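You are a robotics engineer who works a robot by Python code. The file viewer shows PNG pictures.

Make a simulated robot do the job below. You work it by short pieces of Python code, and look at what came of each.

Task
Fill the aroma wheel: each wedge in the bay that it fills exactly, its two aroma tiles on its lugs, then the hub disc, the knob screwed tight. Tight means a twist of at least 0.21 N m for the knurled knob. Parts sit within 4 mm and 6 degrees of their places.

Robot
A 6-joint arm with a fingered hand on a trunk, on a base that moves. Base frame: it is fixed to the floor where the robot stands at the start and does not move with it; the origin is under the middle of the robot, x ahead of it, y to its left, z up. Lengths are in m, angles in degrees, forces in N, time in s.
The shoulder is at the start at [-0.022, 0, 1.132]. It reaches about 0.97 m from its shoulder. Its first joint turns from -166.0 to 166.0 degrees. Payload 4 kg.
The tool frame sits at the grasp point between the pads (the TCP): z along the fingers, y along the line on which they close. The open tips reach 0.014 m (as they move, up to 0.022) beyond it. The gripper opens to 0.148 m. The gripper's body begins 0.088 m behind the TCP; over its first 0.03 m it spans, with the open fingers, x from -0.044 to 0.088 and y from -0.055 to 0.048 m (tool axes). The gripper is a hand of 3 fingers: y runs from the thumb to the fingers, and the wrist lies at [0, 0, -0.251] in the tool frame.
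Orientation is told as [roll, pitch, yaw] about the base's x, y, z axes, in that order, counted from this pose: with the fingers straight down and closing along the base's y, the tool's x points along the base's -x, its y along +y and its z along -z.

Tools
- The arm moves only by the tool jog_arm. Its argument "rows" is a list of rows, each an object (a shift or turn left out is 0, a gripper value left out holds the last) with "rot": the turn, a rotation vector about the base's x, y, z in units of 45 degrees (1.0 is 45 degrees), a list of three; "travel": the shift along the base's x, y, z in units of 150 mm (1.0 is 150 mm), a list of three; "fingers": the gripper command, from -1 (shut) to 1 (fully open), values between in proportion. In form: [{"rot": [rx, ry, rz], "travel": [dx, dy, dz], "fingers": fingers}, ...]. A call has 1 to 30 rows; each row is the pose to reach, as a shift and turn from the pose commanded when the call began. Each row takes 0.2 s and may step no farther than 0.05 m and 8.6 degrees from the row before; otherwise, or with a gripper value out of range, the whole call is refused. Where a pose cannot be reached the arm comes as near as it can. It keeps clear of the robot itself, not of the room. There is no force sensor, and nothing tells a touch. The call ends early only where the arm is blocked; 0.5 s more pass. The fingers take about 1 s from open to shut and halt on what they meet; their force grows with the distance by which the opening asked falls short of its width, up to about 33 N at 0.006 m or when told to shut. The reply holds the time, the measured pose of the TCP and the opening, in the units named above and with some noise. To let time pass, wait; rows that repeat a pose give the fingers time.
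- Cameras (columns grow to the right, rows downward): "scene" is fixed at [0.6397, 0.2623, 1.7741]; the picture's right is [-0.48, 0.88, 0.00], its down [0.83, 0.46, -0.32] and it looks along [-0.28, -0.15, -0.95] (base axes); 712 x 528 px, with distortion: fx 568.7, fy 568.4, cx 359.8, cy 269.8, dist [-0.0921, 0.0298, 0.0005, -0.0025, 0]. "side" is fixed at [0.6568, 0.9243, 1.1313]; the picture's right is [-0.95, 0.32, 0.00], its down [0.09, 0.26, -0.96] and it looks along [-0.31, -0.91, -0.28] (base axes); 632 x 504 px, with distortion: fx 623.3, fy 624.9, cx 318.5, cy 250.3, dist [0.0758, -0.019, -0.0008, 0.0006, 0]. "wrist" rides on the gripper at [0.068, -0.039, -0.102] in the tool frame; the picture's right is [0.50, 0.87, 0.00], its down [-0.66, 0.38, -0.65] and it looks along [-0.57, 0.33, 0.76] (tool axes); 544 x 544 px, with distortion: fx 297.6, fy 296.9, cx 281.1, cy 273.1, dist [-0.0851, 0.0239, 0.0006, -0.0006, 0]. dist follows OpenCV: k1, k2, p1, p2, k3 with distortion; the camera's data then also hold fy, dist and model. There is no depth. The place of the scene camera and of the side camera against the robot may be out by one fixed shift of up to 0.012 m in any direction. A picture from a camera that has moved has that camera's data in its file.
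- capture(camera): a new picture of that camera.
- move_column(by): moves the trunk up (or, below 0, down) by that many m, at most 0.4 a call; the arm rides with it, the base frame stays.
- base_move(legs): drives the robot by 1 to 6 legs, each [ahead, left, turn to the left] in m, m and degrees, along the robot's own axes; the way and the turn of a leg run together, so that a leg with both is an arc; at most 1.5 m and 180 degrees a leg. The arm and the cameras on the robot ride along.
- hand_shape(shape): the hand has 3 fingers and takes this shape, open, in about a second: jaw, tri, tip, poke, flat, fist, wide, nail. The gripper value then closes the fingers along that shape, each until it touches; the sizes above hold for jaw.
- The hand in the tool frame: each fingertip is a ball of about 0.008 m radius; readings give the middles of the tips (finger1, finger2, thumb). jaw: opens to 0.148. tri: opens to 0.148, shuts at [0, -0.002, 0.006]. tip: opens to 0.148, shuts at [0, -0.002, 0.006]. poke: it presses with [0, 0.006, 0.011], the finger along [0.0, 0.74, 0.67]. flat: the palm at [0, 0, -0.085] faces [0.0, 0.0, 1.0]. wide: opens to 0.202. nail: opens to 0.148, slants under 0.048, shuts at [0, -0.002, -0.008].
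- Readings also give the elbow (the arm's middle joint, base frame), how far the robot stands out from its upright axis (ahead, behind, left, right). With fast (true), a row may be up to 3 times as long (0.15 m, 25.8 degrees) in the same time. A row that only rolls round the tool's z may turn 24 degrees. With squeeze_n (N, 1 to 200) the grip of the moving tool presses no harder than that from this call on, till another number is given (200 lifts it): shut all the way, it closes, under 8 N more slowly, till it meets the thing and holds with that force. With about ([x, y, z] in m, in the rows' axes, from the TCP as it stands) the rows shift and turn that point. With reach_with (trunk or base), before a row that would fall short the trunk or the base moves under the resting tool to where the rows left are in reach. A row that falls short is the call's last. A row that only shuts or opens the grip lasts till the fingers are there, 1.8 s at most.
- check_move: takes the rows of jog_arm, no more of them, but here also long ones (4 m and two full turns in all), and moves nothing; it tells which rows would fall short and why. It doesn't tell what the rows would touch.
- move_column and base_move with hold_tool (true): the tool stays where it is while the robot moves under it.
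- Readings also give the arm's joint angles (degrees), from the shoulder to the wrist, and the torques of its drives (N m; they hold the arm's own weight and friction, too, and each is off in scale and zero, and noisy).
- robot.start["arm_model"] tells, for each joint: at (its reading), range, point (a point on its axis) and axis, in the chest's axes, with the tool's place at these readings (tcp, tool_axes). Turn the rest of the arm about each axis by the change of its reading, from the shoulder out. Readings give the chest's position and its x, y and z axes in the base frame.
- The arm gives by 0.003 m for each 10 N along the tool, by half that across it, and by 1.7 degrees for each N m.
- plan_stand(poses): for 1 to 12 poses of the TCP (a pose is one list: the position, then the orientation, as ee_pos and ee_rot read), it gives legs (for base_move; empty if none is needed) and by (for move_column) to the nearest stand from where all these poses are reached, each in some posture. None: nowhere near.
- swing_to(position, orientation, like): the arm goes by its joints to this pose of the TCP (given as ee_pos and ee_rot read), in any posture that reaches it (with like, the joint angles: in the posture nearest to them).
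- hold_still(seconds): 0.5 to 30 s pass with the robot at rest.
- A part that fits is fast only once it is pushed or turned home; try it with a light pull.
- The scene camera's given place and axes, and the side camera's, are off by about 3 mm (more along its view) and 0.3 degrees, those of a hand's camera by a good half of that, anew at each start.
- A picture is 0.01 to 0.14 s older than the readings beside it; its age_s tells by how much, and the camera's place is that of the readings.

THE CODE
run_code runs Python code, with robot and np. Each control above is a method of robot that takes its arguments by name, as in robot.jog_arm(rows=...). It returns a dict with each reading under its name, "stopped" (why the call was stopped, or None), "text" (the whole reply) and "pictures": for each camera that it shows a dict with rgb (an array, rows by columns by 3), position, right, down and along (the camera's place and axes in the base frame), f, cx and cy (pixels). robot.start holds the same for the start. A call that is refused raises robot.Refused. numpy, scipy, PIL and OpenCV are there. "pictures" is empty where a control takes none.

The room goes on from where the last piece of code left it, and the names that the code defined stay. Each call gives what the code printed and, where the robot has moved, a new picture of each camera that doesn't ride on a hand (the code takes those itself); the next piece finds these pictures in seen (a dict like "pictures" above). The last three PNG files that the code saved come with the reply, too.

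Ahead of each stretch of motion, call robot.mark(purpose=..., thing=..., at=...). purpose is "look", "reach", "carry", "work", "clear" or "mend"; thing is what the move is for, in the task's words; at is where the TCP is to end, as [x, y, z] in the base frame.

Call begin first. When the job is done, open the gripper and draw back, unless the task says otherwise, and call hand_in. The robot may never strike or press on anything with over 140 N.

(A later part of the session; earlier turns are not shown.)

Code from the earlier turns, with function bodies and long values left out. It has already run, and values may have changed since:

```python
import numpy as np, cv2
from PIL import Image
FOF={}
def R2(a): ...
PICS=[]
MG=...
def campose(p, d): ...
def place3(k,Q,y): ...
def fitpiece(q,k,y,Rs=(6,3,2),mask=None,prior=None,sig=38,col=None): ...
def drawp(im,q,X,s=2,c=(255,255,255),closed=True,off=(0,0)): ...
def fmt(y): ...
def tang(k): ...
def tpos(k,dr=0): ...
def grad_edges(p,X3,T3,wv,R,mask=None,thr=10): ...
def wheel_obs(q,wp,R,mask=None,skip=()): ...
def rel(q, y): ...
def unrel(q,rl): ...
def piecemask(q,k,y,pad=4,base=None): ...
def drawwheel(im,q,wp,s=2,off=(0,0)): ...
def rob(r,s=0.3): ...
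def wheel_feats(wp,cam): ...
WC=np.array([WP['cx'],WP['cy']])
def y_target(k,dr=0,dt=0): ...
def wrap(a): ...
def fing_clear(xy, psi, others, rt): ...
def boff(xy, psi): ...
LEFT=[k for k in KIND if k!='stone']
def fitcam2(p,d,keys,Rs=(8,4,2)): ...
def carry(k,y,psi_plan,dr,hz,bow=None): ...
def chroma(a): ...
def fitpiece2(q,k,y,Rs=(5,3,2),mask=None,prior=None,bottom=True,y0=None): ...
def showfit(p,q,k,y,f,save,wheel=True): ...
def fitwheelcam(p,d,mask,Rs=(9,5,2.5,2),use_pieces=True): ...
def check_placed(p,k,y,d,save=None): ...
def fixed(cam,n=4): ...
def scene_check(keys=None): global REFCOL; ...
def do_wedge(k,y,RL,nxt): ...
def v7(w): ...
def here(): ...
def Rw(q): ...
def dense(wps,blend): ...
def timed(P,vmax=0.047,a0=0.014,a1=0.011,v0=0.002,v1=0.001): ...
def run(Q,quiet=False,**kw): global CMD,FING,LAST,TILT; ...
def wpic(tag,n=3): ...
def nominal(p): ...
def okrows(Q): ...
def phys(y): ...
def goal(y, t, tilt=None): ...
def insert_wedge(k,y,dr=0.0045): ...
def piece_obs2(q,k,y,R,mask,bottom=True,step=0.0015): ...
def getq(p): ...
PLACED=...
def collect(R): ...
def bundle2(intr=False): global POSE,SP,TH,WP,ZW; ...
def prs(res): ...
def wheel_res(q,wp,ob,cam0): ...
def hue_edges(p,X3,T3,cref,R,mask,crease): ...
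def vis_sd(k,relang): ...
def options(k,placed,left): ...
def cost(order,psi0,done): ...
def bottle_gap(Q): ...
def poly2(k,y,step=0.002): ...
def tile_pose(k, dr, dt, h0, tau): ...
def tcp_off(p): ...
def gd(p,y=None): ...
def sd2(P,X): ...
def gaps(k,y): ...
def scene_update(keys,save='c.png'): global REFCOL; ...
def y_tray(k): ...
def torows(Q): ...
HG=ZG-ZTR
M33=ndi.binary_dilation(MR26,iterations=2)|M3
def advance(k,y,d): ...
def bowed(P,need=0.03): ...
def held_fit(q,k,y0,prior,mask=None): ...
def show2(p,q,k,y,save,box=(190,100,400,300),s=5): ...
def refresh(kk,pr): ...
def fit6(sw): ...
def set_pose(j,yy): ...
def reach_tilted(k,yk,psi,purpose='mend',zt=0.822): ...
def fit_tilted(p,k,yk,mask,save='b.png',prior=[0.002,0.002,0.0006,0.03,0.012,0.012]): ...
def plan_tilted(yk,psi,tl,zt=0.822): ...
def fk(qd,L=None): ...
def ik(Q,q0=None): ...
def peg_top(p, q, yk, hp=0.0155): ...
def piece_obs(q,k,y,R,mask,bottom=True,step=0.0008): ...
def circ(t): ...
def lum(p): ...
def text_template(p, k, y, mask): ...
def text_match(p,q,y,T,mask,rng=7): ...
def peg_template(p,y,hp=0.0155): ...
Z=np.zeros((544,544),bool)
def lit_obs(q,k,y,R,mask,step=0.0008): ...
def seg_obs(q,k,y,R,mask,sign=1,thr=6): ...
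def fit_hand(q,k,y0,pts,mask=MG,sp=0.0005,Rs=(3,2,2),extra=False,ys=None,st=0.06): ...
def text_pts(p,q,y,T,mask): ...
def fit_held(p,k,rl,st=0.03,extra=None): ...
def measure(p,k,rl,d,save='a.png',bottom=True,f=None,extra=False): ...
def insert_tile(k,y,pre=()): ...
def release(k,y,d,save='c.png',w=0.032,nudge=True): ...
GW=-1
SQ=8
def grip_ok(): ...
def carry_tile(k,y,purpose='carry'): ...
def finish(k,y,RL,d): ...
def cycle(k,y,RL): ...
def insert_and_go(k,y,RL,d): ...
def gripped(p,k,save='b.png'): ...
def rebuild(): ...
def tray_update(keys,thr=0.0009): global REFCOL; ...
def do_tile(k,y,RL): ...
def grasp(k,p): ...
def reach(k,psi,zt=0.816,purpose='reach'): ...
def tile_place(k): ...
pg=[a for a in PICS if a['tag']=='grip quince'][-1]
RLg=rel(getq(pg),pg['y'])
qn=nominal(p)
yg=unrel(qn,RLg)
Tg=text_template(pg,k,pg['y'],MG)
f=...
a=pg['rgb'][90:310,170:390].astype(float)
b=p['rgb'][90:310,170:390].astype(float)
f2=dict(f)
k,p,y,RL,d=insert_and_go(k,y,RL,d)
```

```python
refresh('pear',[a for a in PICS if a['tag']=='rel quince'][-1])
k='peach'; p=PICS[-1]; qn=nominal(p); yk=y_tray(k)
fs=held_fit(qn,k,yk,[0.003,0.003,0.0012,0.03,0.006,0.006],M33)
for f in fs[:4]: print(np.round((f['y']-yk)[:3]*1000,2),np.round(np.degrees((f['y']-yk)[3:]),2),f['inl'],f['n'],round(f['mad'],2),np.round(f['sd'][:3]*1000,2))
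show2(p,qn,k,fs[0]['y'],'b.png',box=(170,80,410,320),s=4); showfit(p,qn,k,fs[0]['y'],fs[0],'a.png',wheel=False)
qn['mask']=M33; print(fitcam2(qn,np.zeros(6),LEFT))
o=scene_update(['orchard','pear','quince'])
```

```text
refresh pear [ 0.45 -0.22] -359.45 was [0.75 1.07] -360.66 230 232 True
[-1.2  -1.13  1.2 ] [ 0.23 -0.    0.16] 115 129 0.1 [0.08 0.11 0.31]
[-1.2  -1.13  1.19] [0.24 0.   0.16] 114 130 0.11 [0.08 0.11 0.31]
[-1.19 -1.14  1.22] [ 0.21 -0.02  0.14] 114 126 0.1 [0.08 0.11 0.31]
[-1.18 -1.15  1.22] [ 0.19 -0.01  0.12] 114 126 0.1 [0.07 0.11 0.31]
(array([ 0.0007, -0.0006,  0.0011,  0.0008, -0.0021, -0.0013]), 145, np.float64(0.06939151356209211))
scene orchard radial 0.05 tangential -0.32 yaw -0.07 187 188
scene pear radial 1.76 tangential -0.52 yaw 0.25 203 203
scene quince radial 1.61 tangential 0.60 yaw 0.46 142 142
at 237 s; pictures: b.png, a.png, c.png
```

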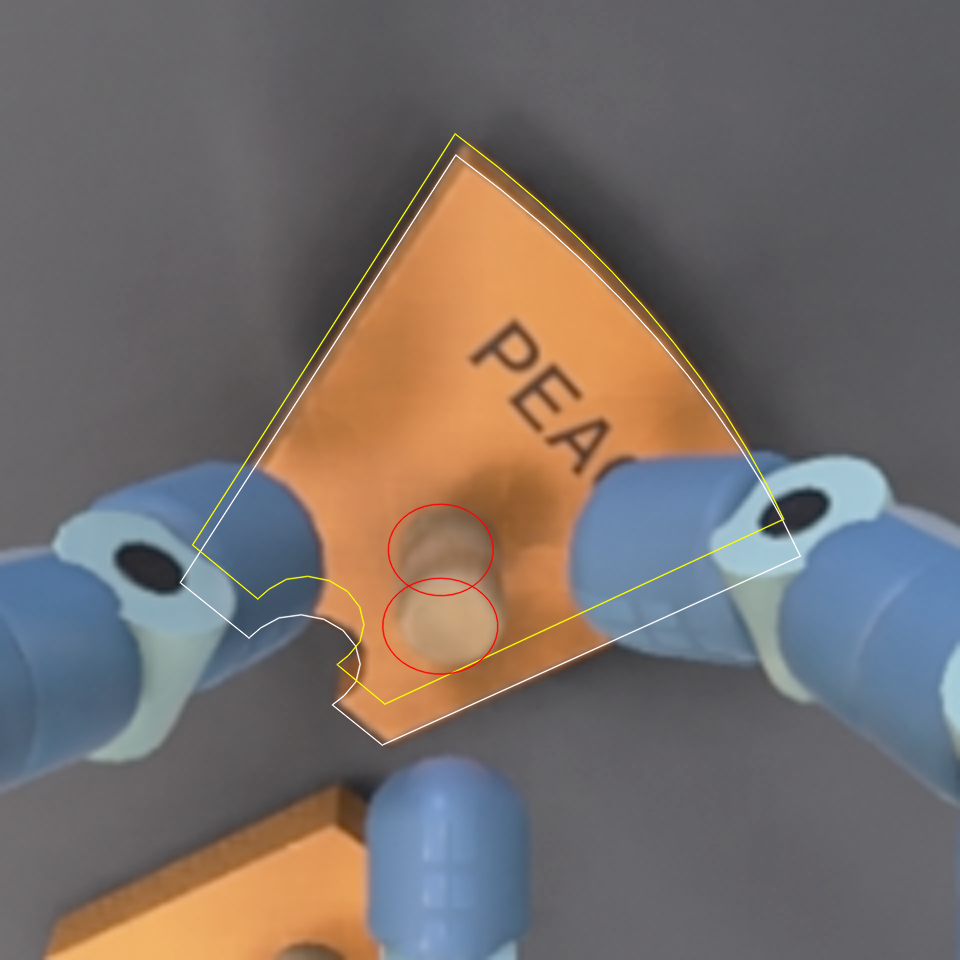

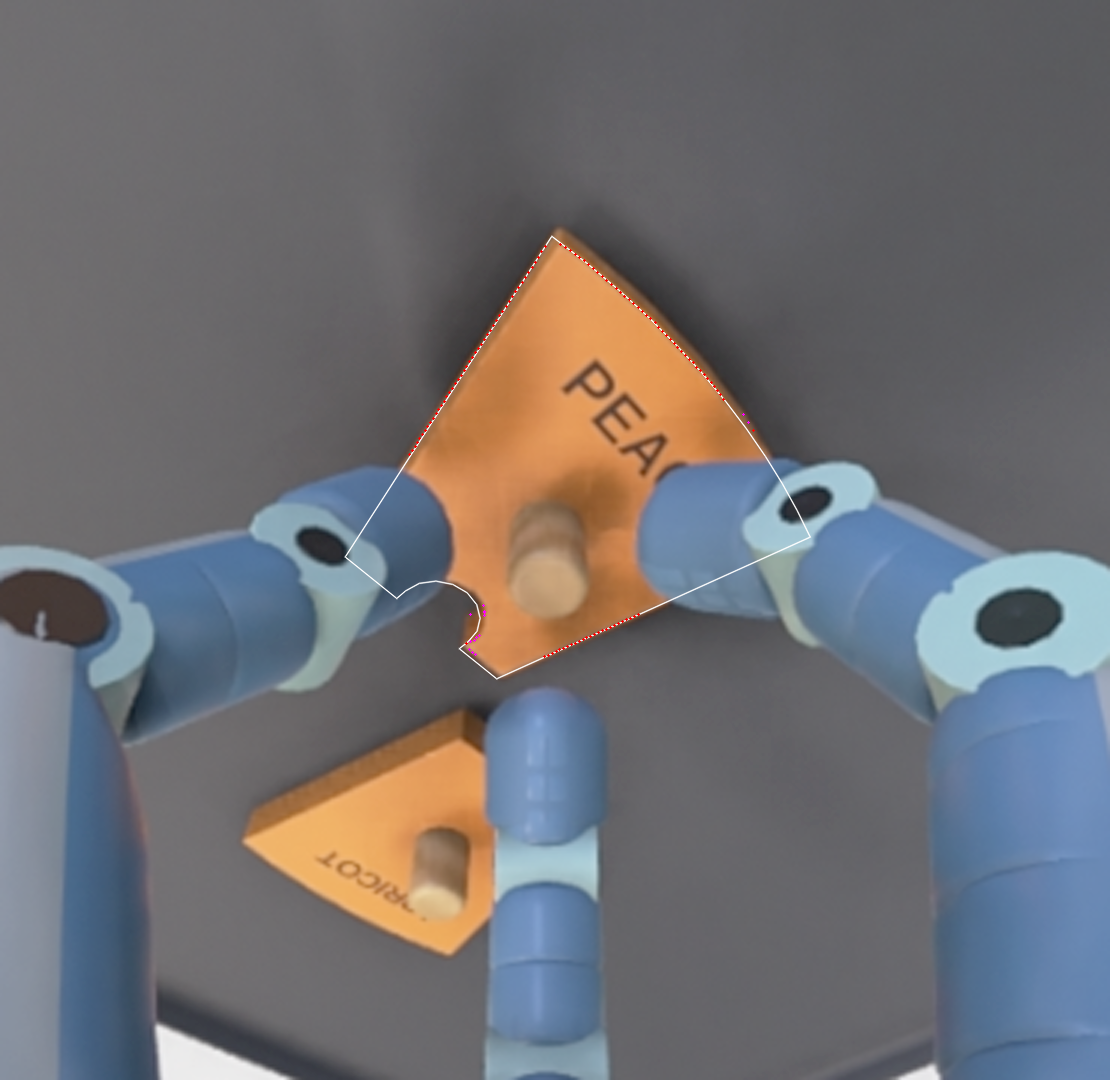

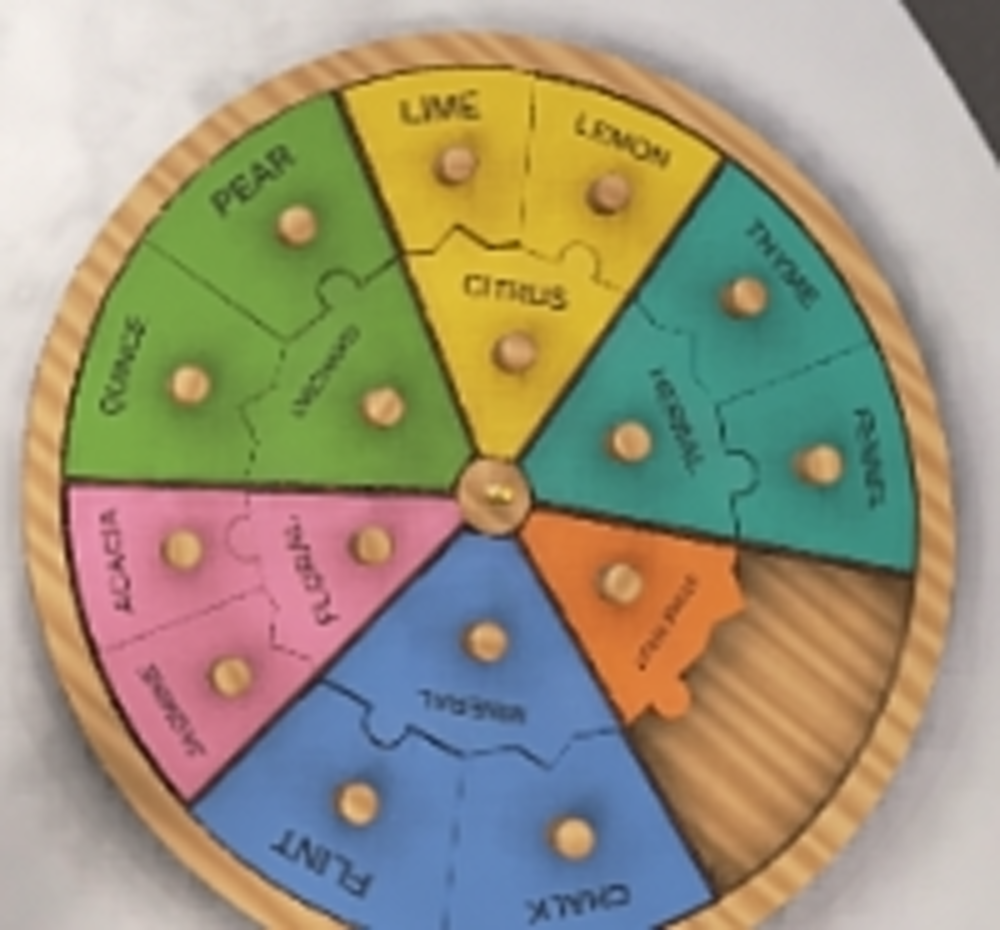

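```python
def grasp(k,p):
    qn=nominal(p); yk=y_tray(k); qn['mask']=M33
    d,n,m=fitcam2(qn,np.zeros(6),LEFT); q=campose(qn,d); p['q']={a:q[a] for a in ('position','right','down','along')}
    e=-(tcp_off(p)-p['b'])
    f=fitpiece2(q,k,yk,Rs=(1.5,1.5),mask=M33,prior=[0.001,0.001,0.0001,0.02,0.001,0.001])
    print('pre: off',np.round(e*1000,2),'n',n,'mad %.2f'%m,'piece moved',np.round((f['y']-yk)[:3]*1000,2),f['inl'],f['n'])
    show2(p,q,k,f['y'],'a.png',box=(170,80,410,320),s=4)
    assert m<0.2 and n>90 and np.linalg.norm(e)<0.0045 and f['inl']>0.85*f['n']
    set_pose(k,f['y'])
    G=here(); G[:3]=np.r_[f['y'][:2],yk[2]+HG]+e*[0.8,0.8,0.7]-p['b']; G1=here()*0.35+G*0.65; G2=G.copy(); G2[4]=GW
    r=run([G1,G,G2],squeeze_n=SQ); print(r['fingertips'])
    return wpic('grip '+k)
p=grasp(k,p); y,RL=gripped(p,k)
```

```text
pre: off [-0.98  0.59 -1.22] n 145 mad 0.07 piece moved [-0.03 -0.09  0.02] 115 117
rows 3 t 239.6 cmd [ 0.5415 -0.0247  0.7711 20.     -1.      0.      0.    ] err mm [-1.2 -1.3  0.5] rot [-0.1, 0.1, 19.9] w 0.0091 stop None
[[0.0094, 0.0051, 0.0052], [-0.0099, 0.0062, 0.005], [-0.0002, -0.0131, 0.0058]]
tray cam d [-0.44 -0.26  0.65] [ 0.03 -0.2  -0.09] n 92 mad 0.06
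text 533 [1.88 1.82 0.17] 0.99
refit by text [0.11 0.2  0.09]
grip peach xyz [544.23 -26.   751.42] yaw 181.83 tilt [0.02 0.13] moved [ 0.7   1.02 -0.24] turned -0.61 94 101 mad 0.09 peg in cam [ -1.65 -19.31 141.97] even grip: True (array([-0.6, -1.2]), 11.9)
at 240 s; pictures: scene, side, a.png, b.png
```

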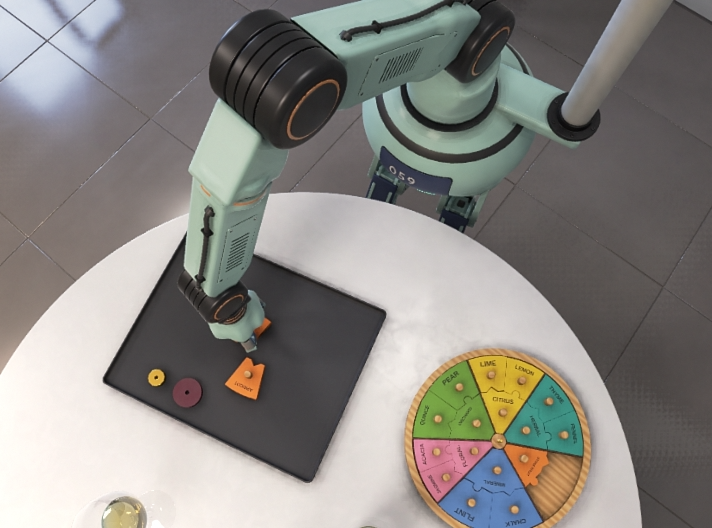

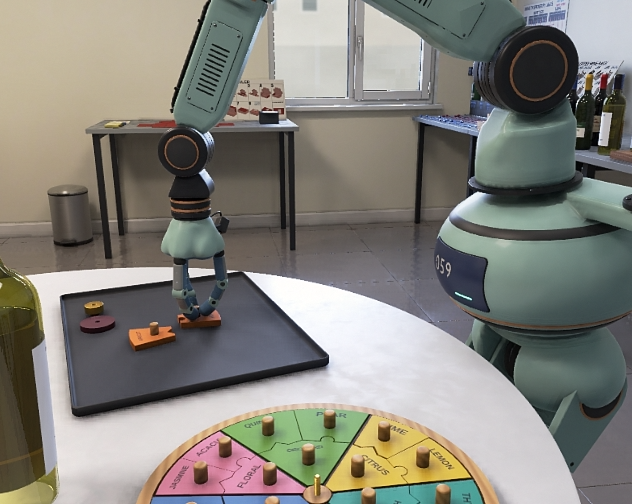

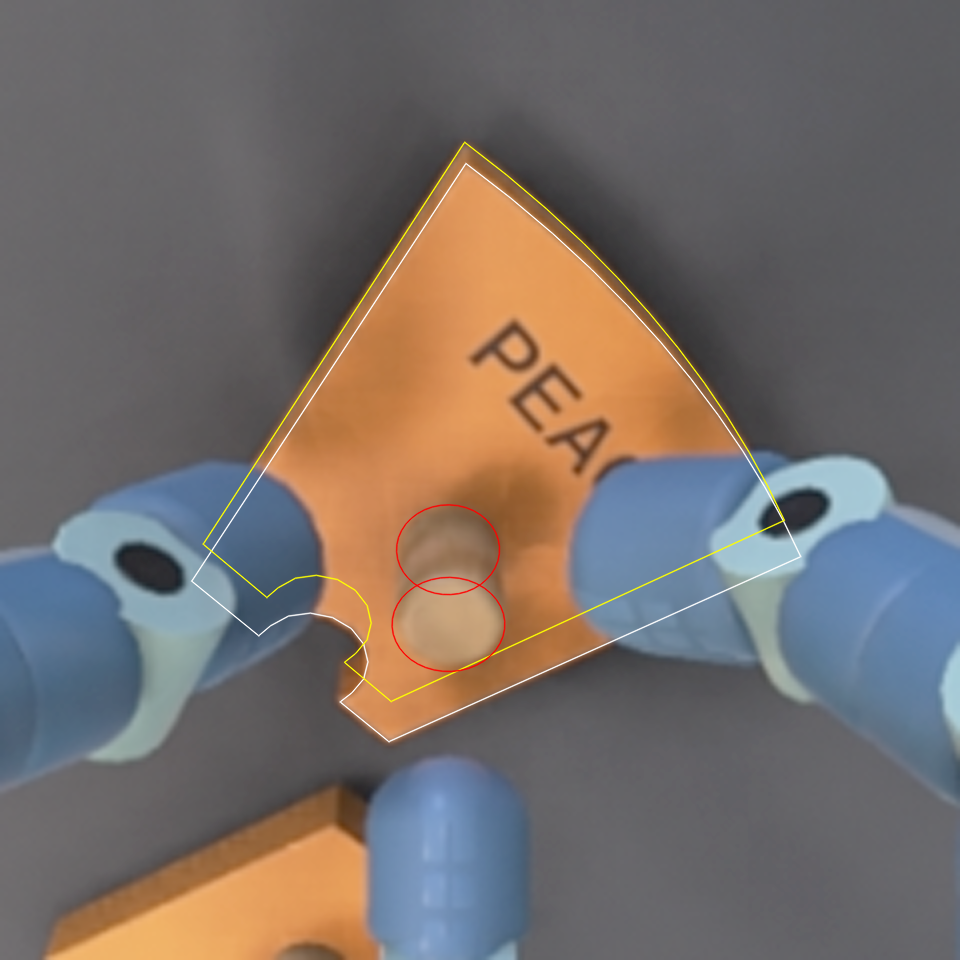

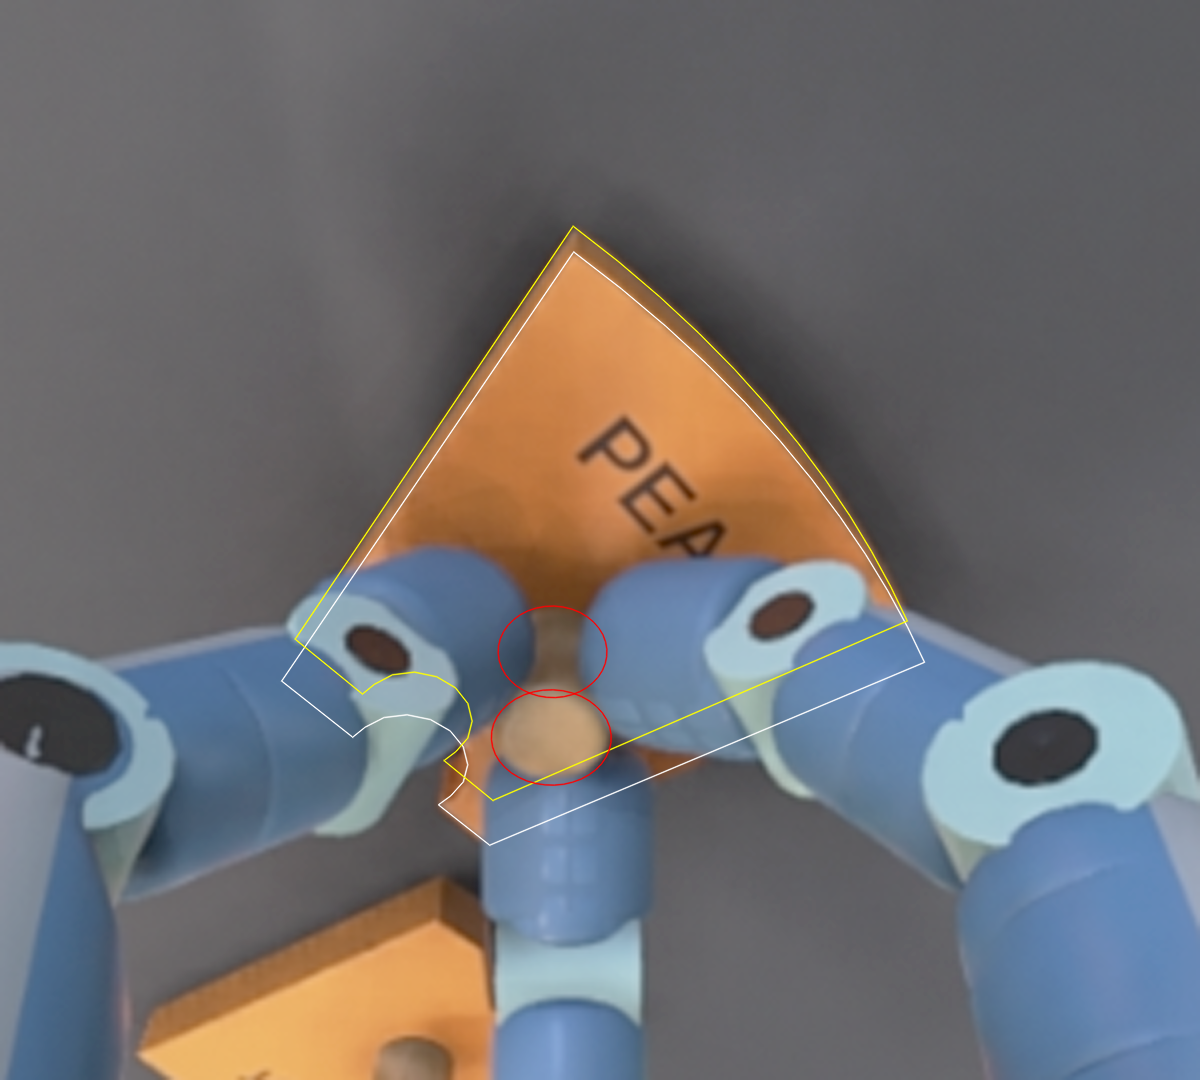

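```python
k,p,y,RL,d=cycle(k,y,RL)
```

```text
aim peach dr -0.90 dt -0.20 {'wedge': 0.37, 'mate': 0.84, 'rib': 0.49, 'rim': 1.6}
rows 20 t 243.9 cmd [  0.547    0.5725   0.7966 -93.0264  -1.       5.4846  -2.1058] err mm [-1.5 -1.6  0.7] rot [1.8, 5.4, -92.9] w 0.0084 stop None
[[0.0073, 0.005, 0.0056], [-0.0106, 0.0057, 0.0062], [-0.0002, -0.0131, 0.0058]] (array([-1.9, -1.8]), 11.5) bottle gap 0.101
in hand moved [ 0.19 -0.24 -0.12] [-1.14  0.72 -1.31] peg in cam [ -1.61 -19.15 142.25] text [0.99, 0.98]
cam d [-1.28  0.63  0.03] [-0.48 -0.09  0.1 ] n (118, 571) mad 0.20 sd [0.09 0.07 0.09]
piece xyz [547.8  573.13 777.3 ] yaw 67.78 tilt [ 5.83 -3.56] n 106 99 mad 0.07 sd [0.09 0.07 0.28] [0.16 0.33 0.5 ]
OFF target: radial 5.32 tangential 0.33 z 16.76 yaw -1.02
vs hover aim [-0.81 -0.6   0.46] [-1.02  0.24 -1.39]
finger gap mm 14.7
rows 8 t 245.9 cmd [  0.5464   0.5685   0.7794 -92.0709  -1.      -0.3739   1.4455] err mm [-1.  -0.3 -0.4] rot [-1.3, -0.4, -92.1] w 0.0091 stop None
[[0.0076, 0.0043, 0.0044], [-0.0109, 0.0057, 0.0042], [-0.0002, -0.0131, 0.0058]]
in hand moved [-0.09 -0.2   0.09] [-0.04 -0.03 -0.05] peg in cam [ -1.78 -19.   142.27] text []
cam d [-0.77  0.98  0.29] [-0.23 -0.18  0.13] n (120, 507) mad 0.18 sd [0.08 0.06 0.08]
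piece xyz [546.57 567.78 760.33] yaw 68.76 tilt [ 0.21 -0.15] n 107 98 mad 0.09 sd [0.09 0.12 0.32] [0.13 0.37 0.63]
OFF target: radial -0.12 tangential -0.45 z -0.21 yaw -0.04
rows 1 t 247.1 cmd [  0.5464   0.5685   0.7794 -92.0709  -0.5676  -0.3739   1.4455] err mm [-0.8 -0.7 -0.8] rot [-1.3, -0.4, -92.1] w 0.0309 stop None
[[0.0198, 0.0125, 0.0056], [-0.0208, 0.0124, 0.0061], [0.0008, -0.0243, 0.0058]]
PLACED peach radial -0.17 tangential -0.50 yaw 0.20 mad 0.11 109 109 | free z -1.03 tilt [-0.94 -0.74] cam d [-0.72  0.46  0.01]
refresh stone [-0.76 -0.  ] -0.21 was [-0.36 -0.44] -0.05 110 110 True
rows 17 t 251.0 cmd [  0.6134   0.0195   0.782  -95.      -0.5676   0.       0.    ] err mm [-1.7 -1.5 -2.1] rot [-0.1, 0.2, -95.0] w 0.0309 stop None
[[0.0198, 0.0125, 0.0056], [-0.0208, 0.0124, 0.0061], [0.0008, -0.0243, 0.0058]]
pre: off [ 0.97 -0.25 -0.38] n 60 mad 0.07 piece moved [-0.    0.04 -0.  ] 187 191
Traceback (most recent call last):
  File "code93", line 33, in cycle
    return finish(k,y,RL,d)
  File "code93", line 27, in finish
    nk=ORDER[ORDER.index(k)+1]; p=reach(nk,PLAN[nk][0]); yy,rl=gripped(p,nk); scene_update([j for j in PLACED if FOF[j]==FOF[k]])
                                  ~~~~~^^^^^^^^^^^^^^^^
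  File "code102", line 19, in reach
    return grasp(k,wpic('pre '+k))
  File "code107", line 9, in grasp
    assert m<0.2 and n>90 and np.linalg.norm(e)<0.0045 and f['inl']>0.85*f['n']
           ^^^^^^^^^^^^^^^^^^^^^^^^^^^^^^^^^^^^^^^^^^^^^^^^^^^^^^^^^^^^^^^^^^^^
AssertionError
at 251 s; pictures: scene, side, b.png, a.png
```

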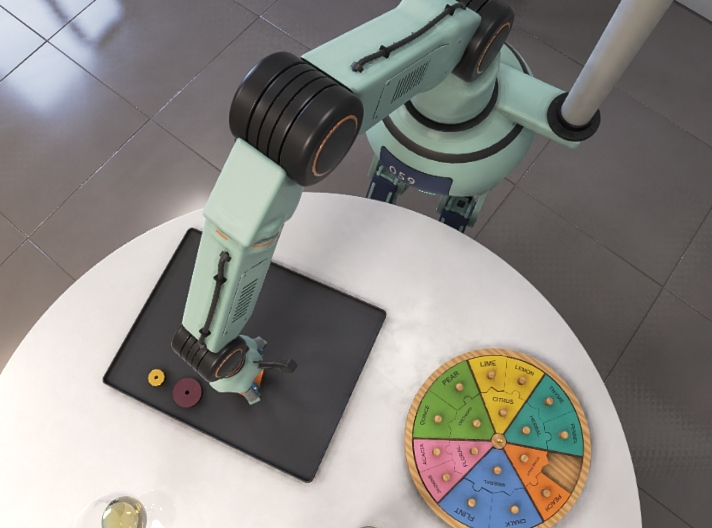

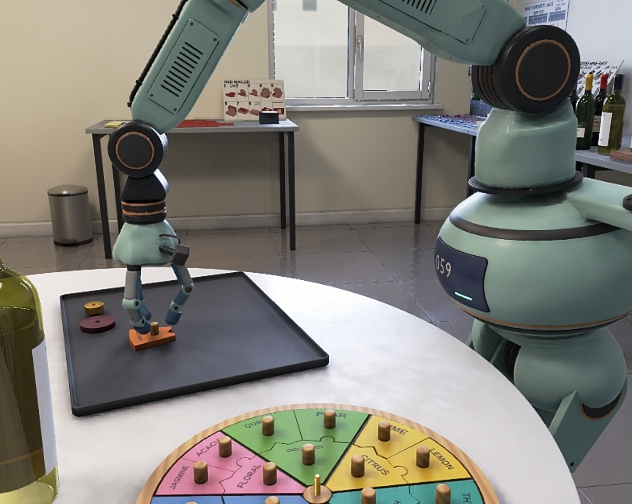

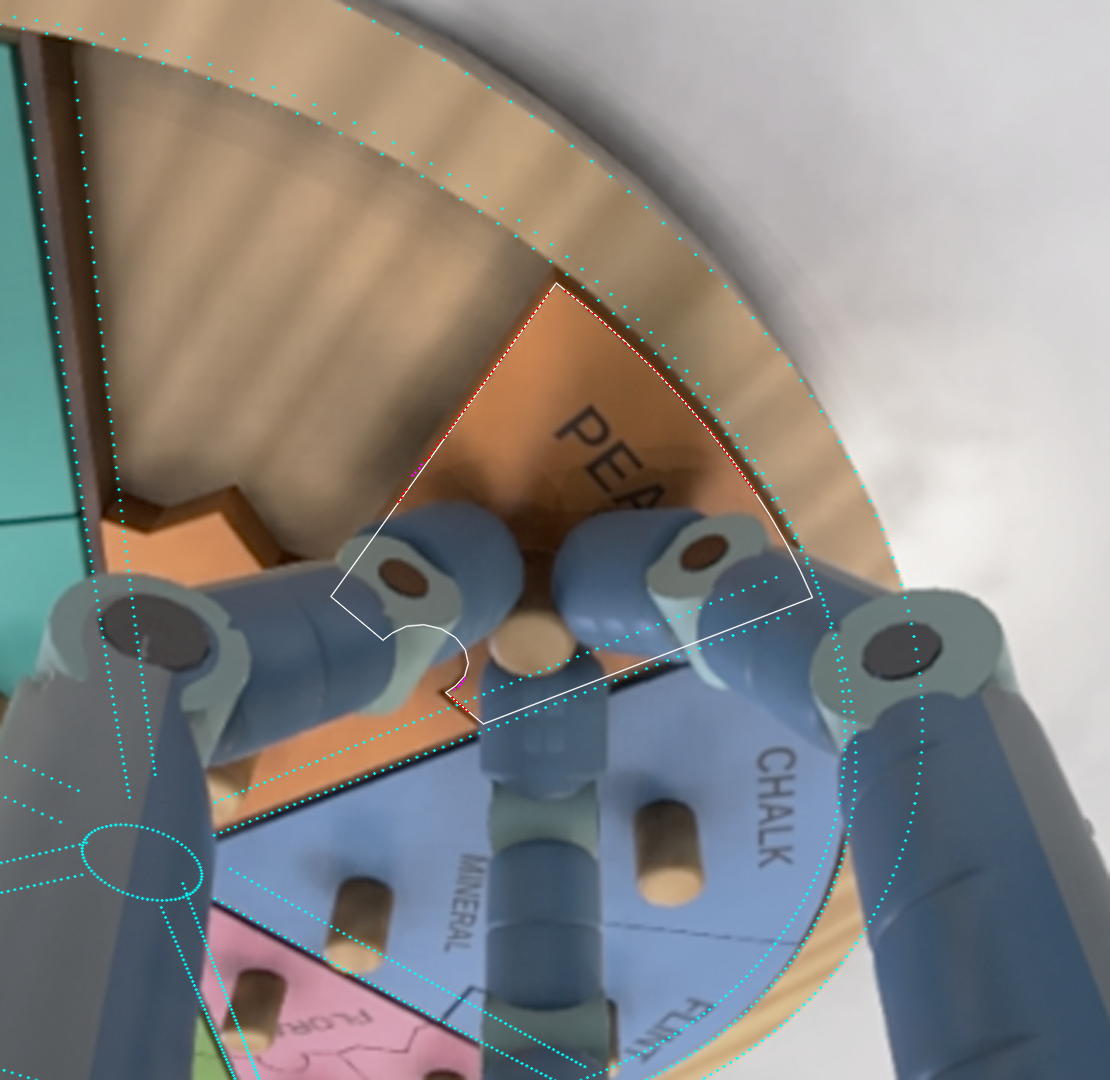

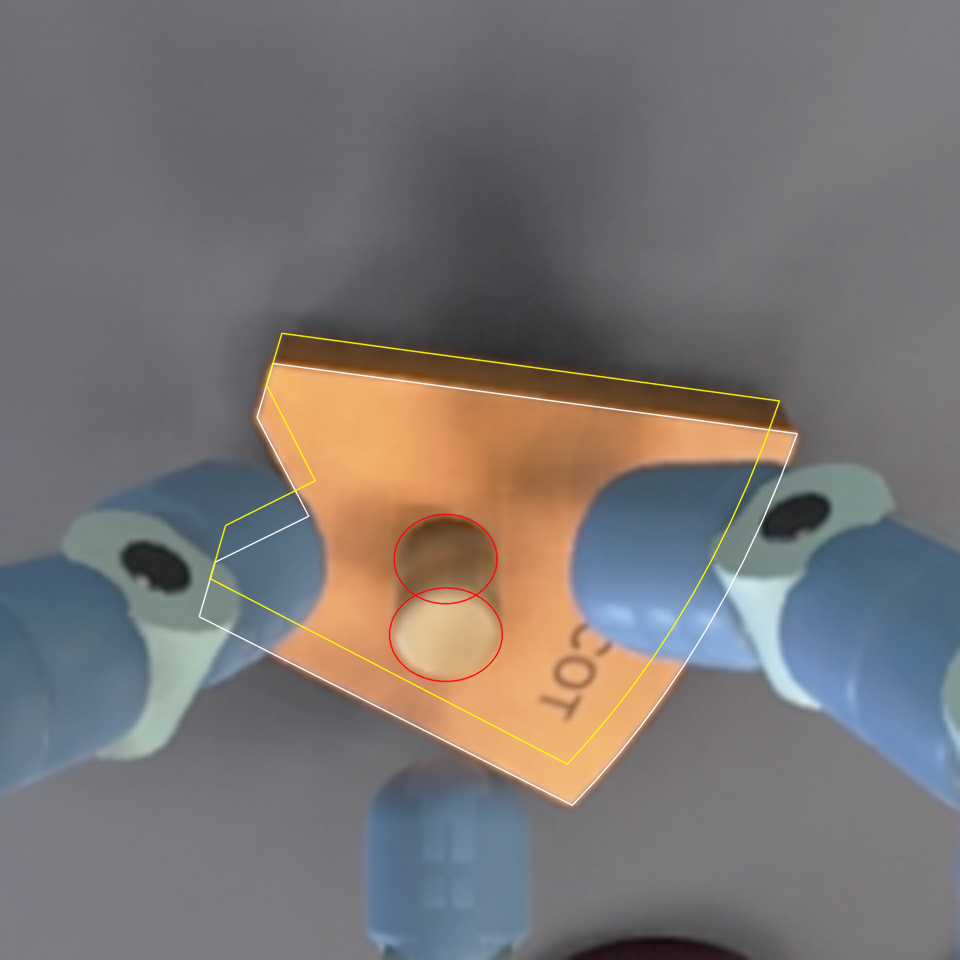

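```python
k='apricot'; p=PICS[-1]; yk=y_tray(k); e=-(tcp_off(p)-p['b']); print(e)
G=here(); G[:3]=np.r_[yk[:2],yk[2]+HG]+e*[0.8,0.8,0.5]-p['b']; G1=here()*0.35+G*0.65; G2=G.copy(); G2[4]=GW
r=run([G1,G,G2],squeeze_n=SQ); print(r['fingertips'])
p=wpic('grip '+k); y,RL=gripped(p,k); o=scene_update(['stone','peach'])
```

```text
[ 0.001  -0.0002 -0.0004]
rows 3 t 252.9 cmd [  0.6142   0.0193   0.7718 -95.      -1.       0.       0.    ] err mm [-1.3 -1.2 -0.3] rot [0.0, 0.2, -95.0] w 0.0064 stop None
[[0.0116, 0.0055, 0.0057], [-0.0123, 0.007, 0.0062], [-0.0004, -0.0091, 0.0056]]
no tray fit not enough values to unpack (expected 3, got 0)
no text
grip apricot xyz [617.67  17.91 751.83] yaw 4.37 tilt [0.24 0.15] moved [ 4.46 -1.66  0.18] turned -0.10 168 186 mad 0.14 peg in cam [  1.86 -18.34 143.15] even grip: True (array([-0.5,  3.2]), 12.3)
scene stone radial -0.77 tangential -0.44 yaw -0.13 132 132
scene peach radial -1.04 tangential -0.84 yaw -0.23 148 148
at 253 s; pictures: scene, side, b.png, c.png
```

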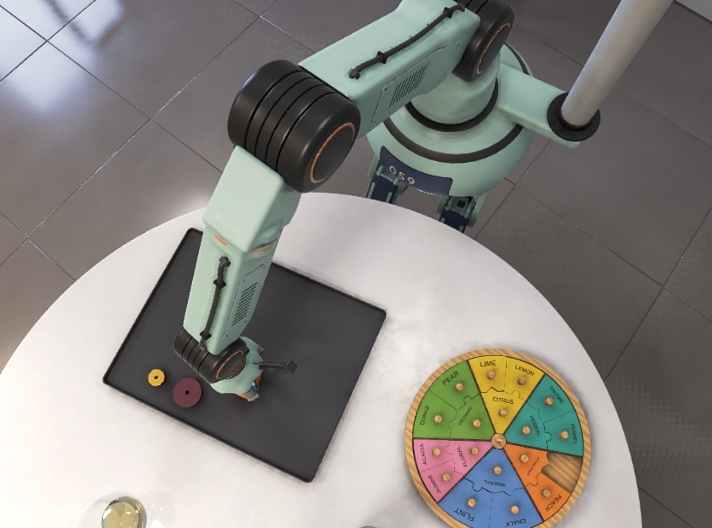

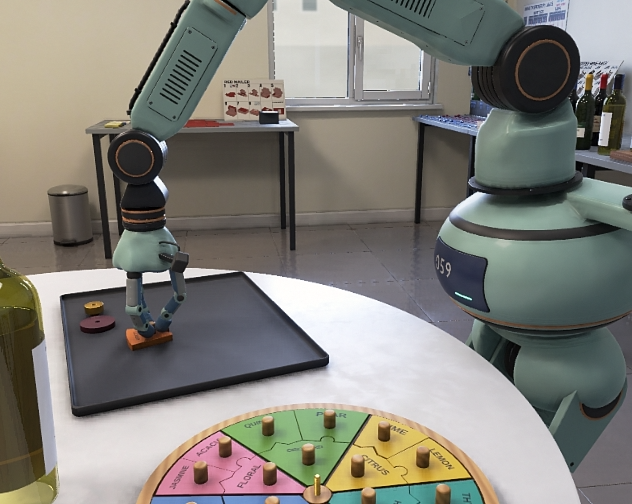

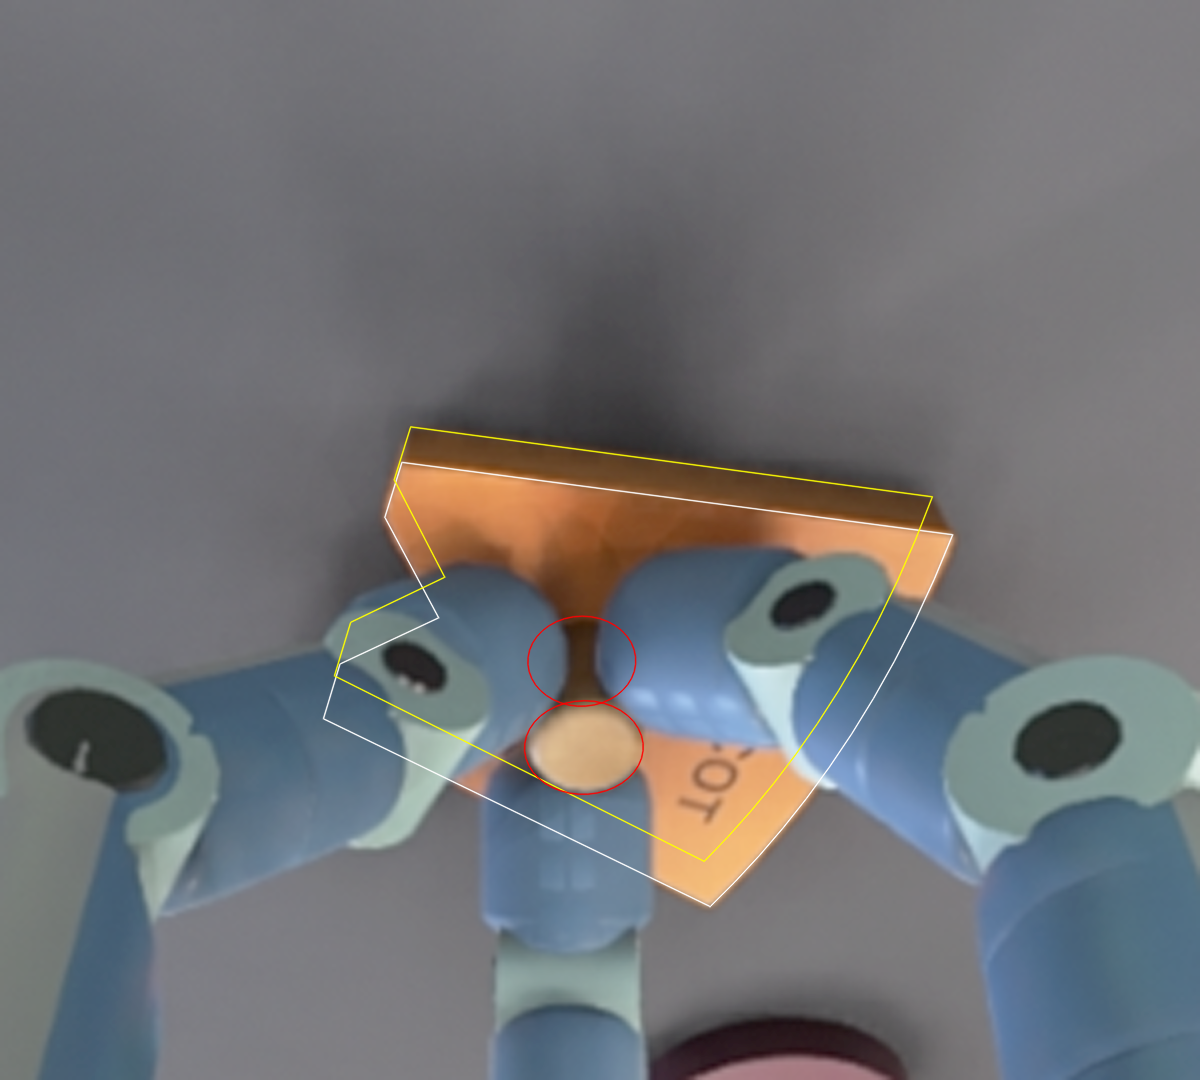

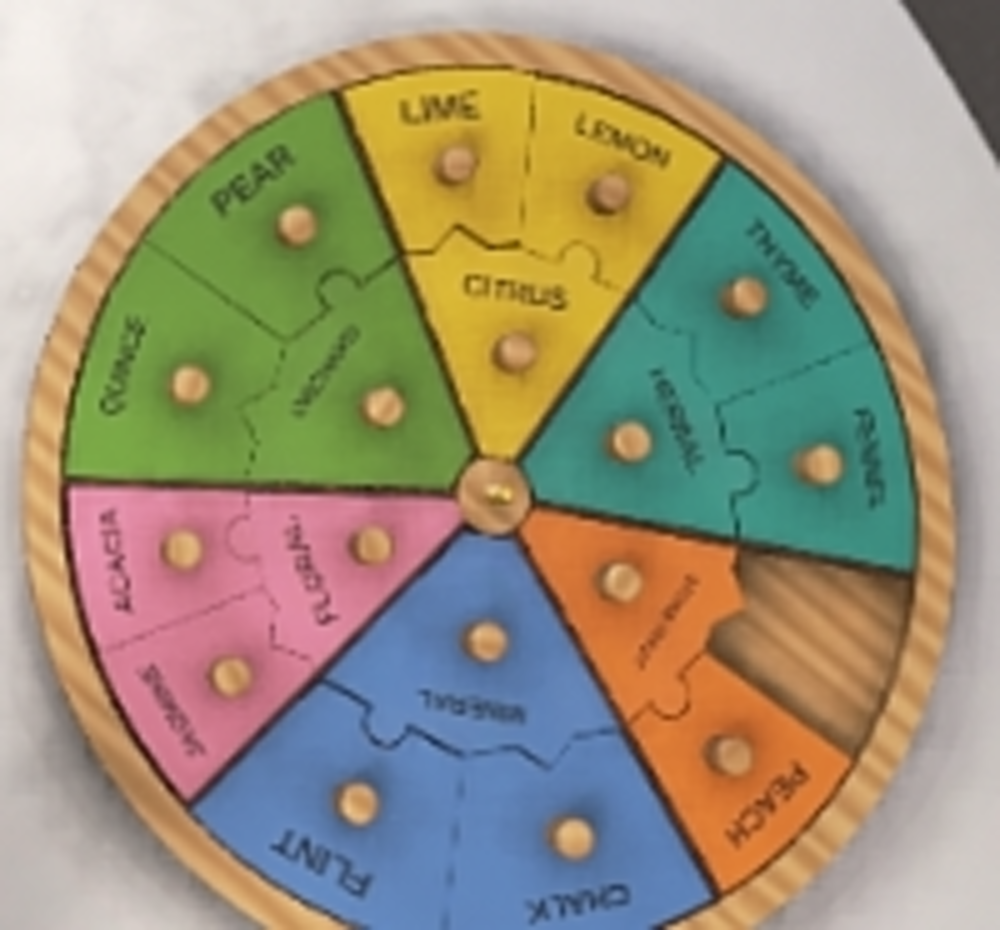

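```python
k,p,y,RL,d=cycle(k,y,RL)
```

```text
aim apricot dr -0.90 dt -0.10 {'wedge': 0.5, 'mate': 0.77, 'rib': 0.69, 'rim': 2.04}
rows 18 t 256.9 cmd [ 0.493   0.5767  0.7963 -5.0652 -1.      6.131   0.2095] err mm [-1.9 -0.5  0.9] rot [6.0, 0.7, -5.3] w 0.0077 stop None
[[0.0116, 0.0055, 0.0057], [-0.0115, 0.0062, 0.0057], [-0.0004, -0.0091, 0.0056]] (array([-0. ,  2.8]), 11.9) bottle gap 0.095
in hand moved [ 0.06 -0.25  0.35] [ 0.08 -0.39  0.11] peg in cam [  1.64 -18.13 142.84] text []
cam d [-2.28 -0.68  0.77] [ 0.01 -0.41 -0.2 ] n (120, 473) mad 0.21 sd [0.05 0.1  0.04]
piece xyz [495.04 580.43 778.47] yaw 94.22 tilt [5.61 0.13] n 91 90 mad 0.09 sd [0.18 0.16 0.38] [0.26 0.59 0.52]
OFF target: radial 5.12 tangential 1.22 z 17.93 yaw -0.08
vs hover aim [-1.24 -1.15  1.63] [-0.08 -0.38 -0.32]
finger gap mm 10.8
CHECK
STOP
at 257 s; pictures: scene, side, a.png
```

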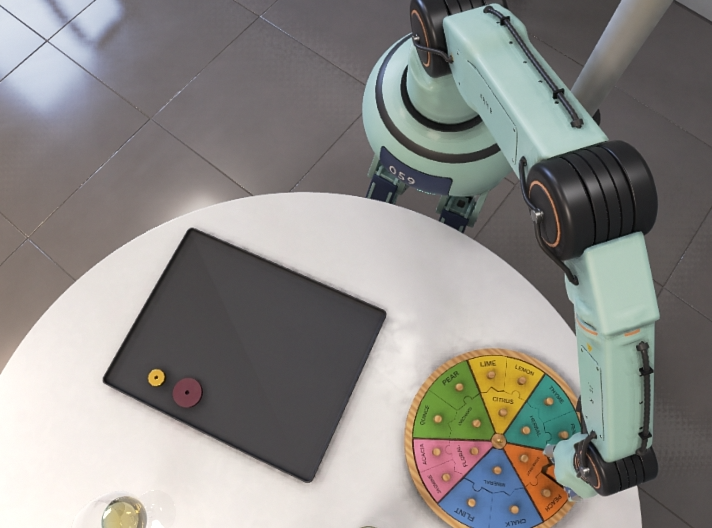

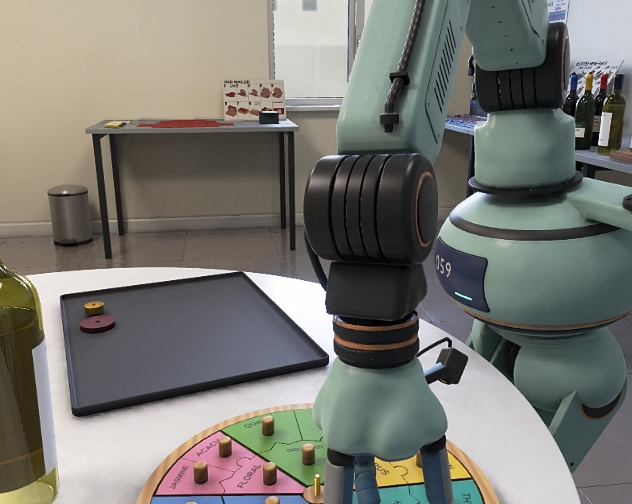

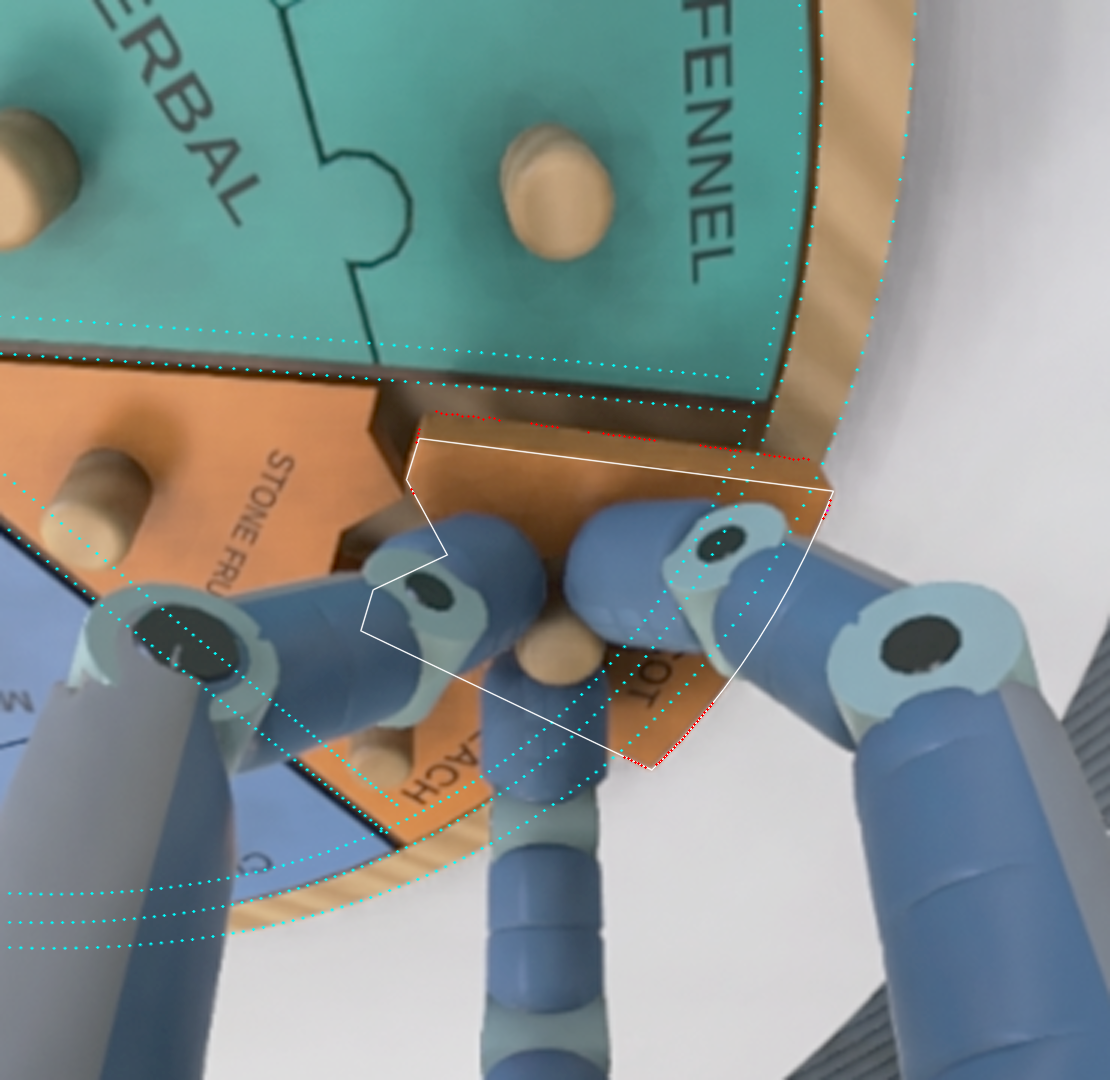

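```python
k,p,y,RL,d=insert_and_go(k,y,RL,d)
```

```text
rows 8 t 258.7 cmd [ 0.4948  0.5726  0.7785 -4.9889 -1.      0.5242  0.0769] err mm [ 0.2 -1.4  0.6] rot [0.7, -0.2, -5.3] w 0.0077 stop None
[[0.0116, 0.0055, 0.0057], [-0.0116, 0.0069, 0.0064], [-0.0002, -0.0084, 0.0049]]
in hand moved [-0.1   0.54  0.03] [ 0.17 -0.21  0.39] peg in cam [  2.18 -18.01 142.91] text []
cam d [-1.64 -0.35  0.19] [ 0.26 -0.65 -0.24] n (124, 433) mad 0.22 sd [0.05 0.09 0.03]
piece xyz [497.79 575.65 760.09] yaw 94.39 tilt [0.04 0.17] n 108 92 mad 0.16 sd [0.13 0.19 0.28] [0.21 0.42 0.34]
OFF target: radial 0.15 tangential -1.17 z -0.45 yaw 0.09
rows 1 t 260.0 cmd [ 0.4948  0.5726  0.7785 -4.9889 -0.5676  0.5242  0.0769] err mm [-1.2 -0.4 -0.1] rot [0.5, 0.0, -5.0] w 0.0332 stop None
[[0.0214, 0.0118, 0.0059], [-0.021, 0.0118, 0.0062], [0.0003, -0.0247, 0.0061]]
PLACED apricot radial 1.00 tangential -0.77 yaw 0.11 mad 0.10 80 82 | free z 5.23 tilt [5.32 6.77] cam d [-1.3  -0.64 -0.33]
refresh stone [-0.82 -0.04] 0.07 was [-0.76 -0.  ] -0.21 129 129 True
at 260 s; pictures: scene, side, b.png, a.png
```

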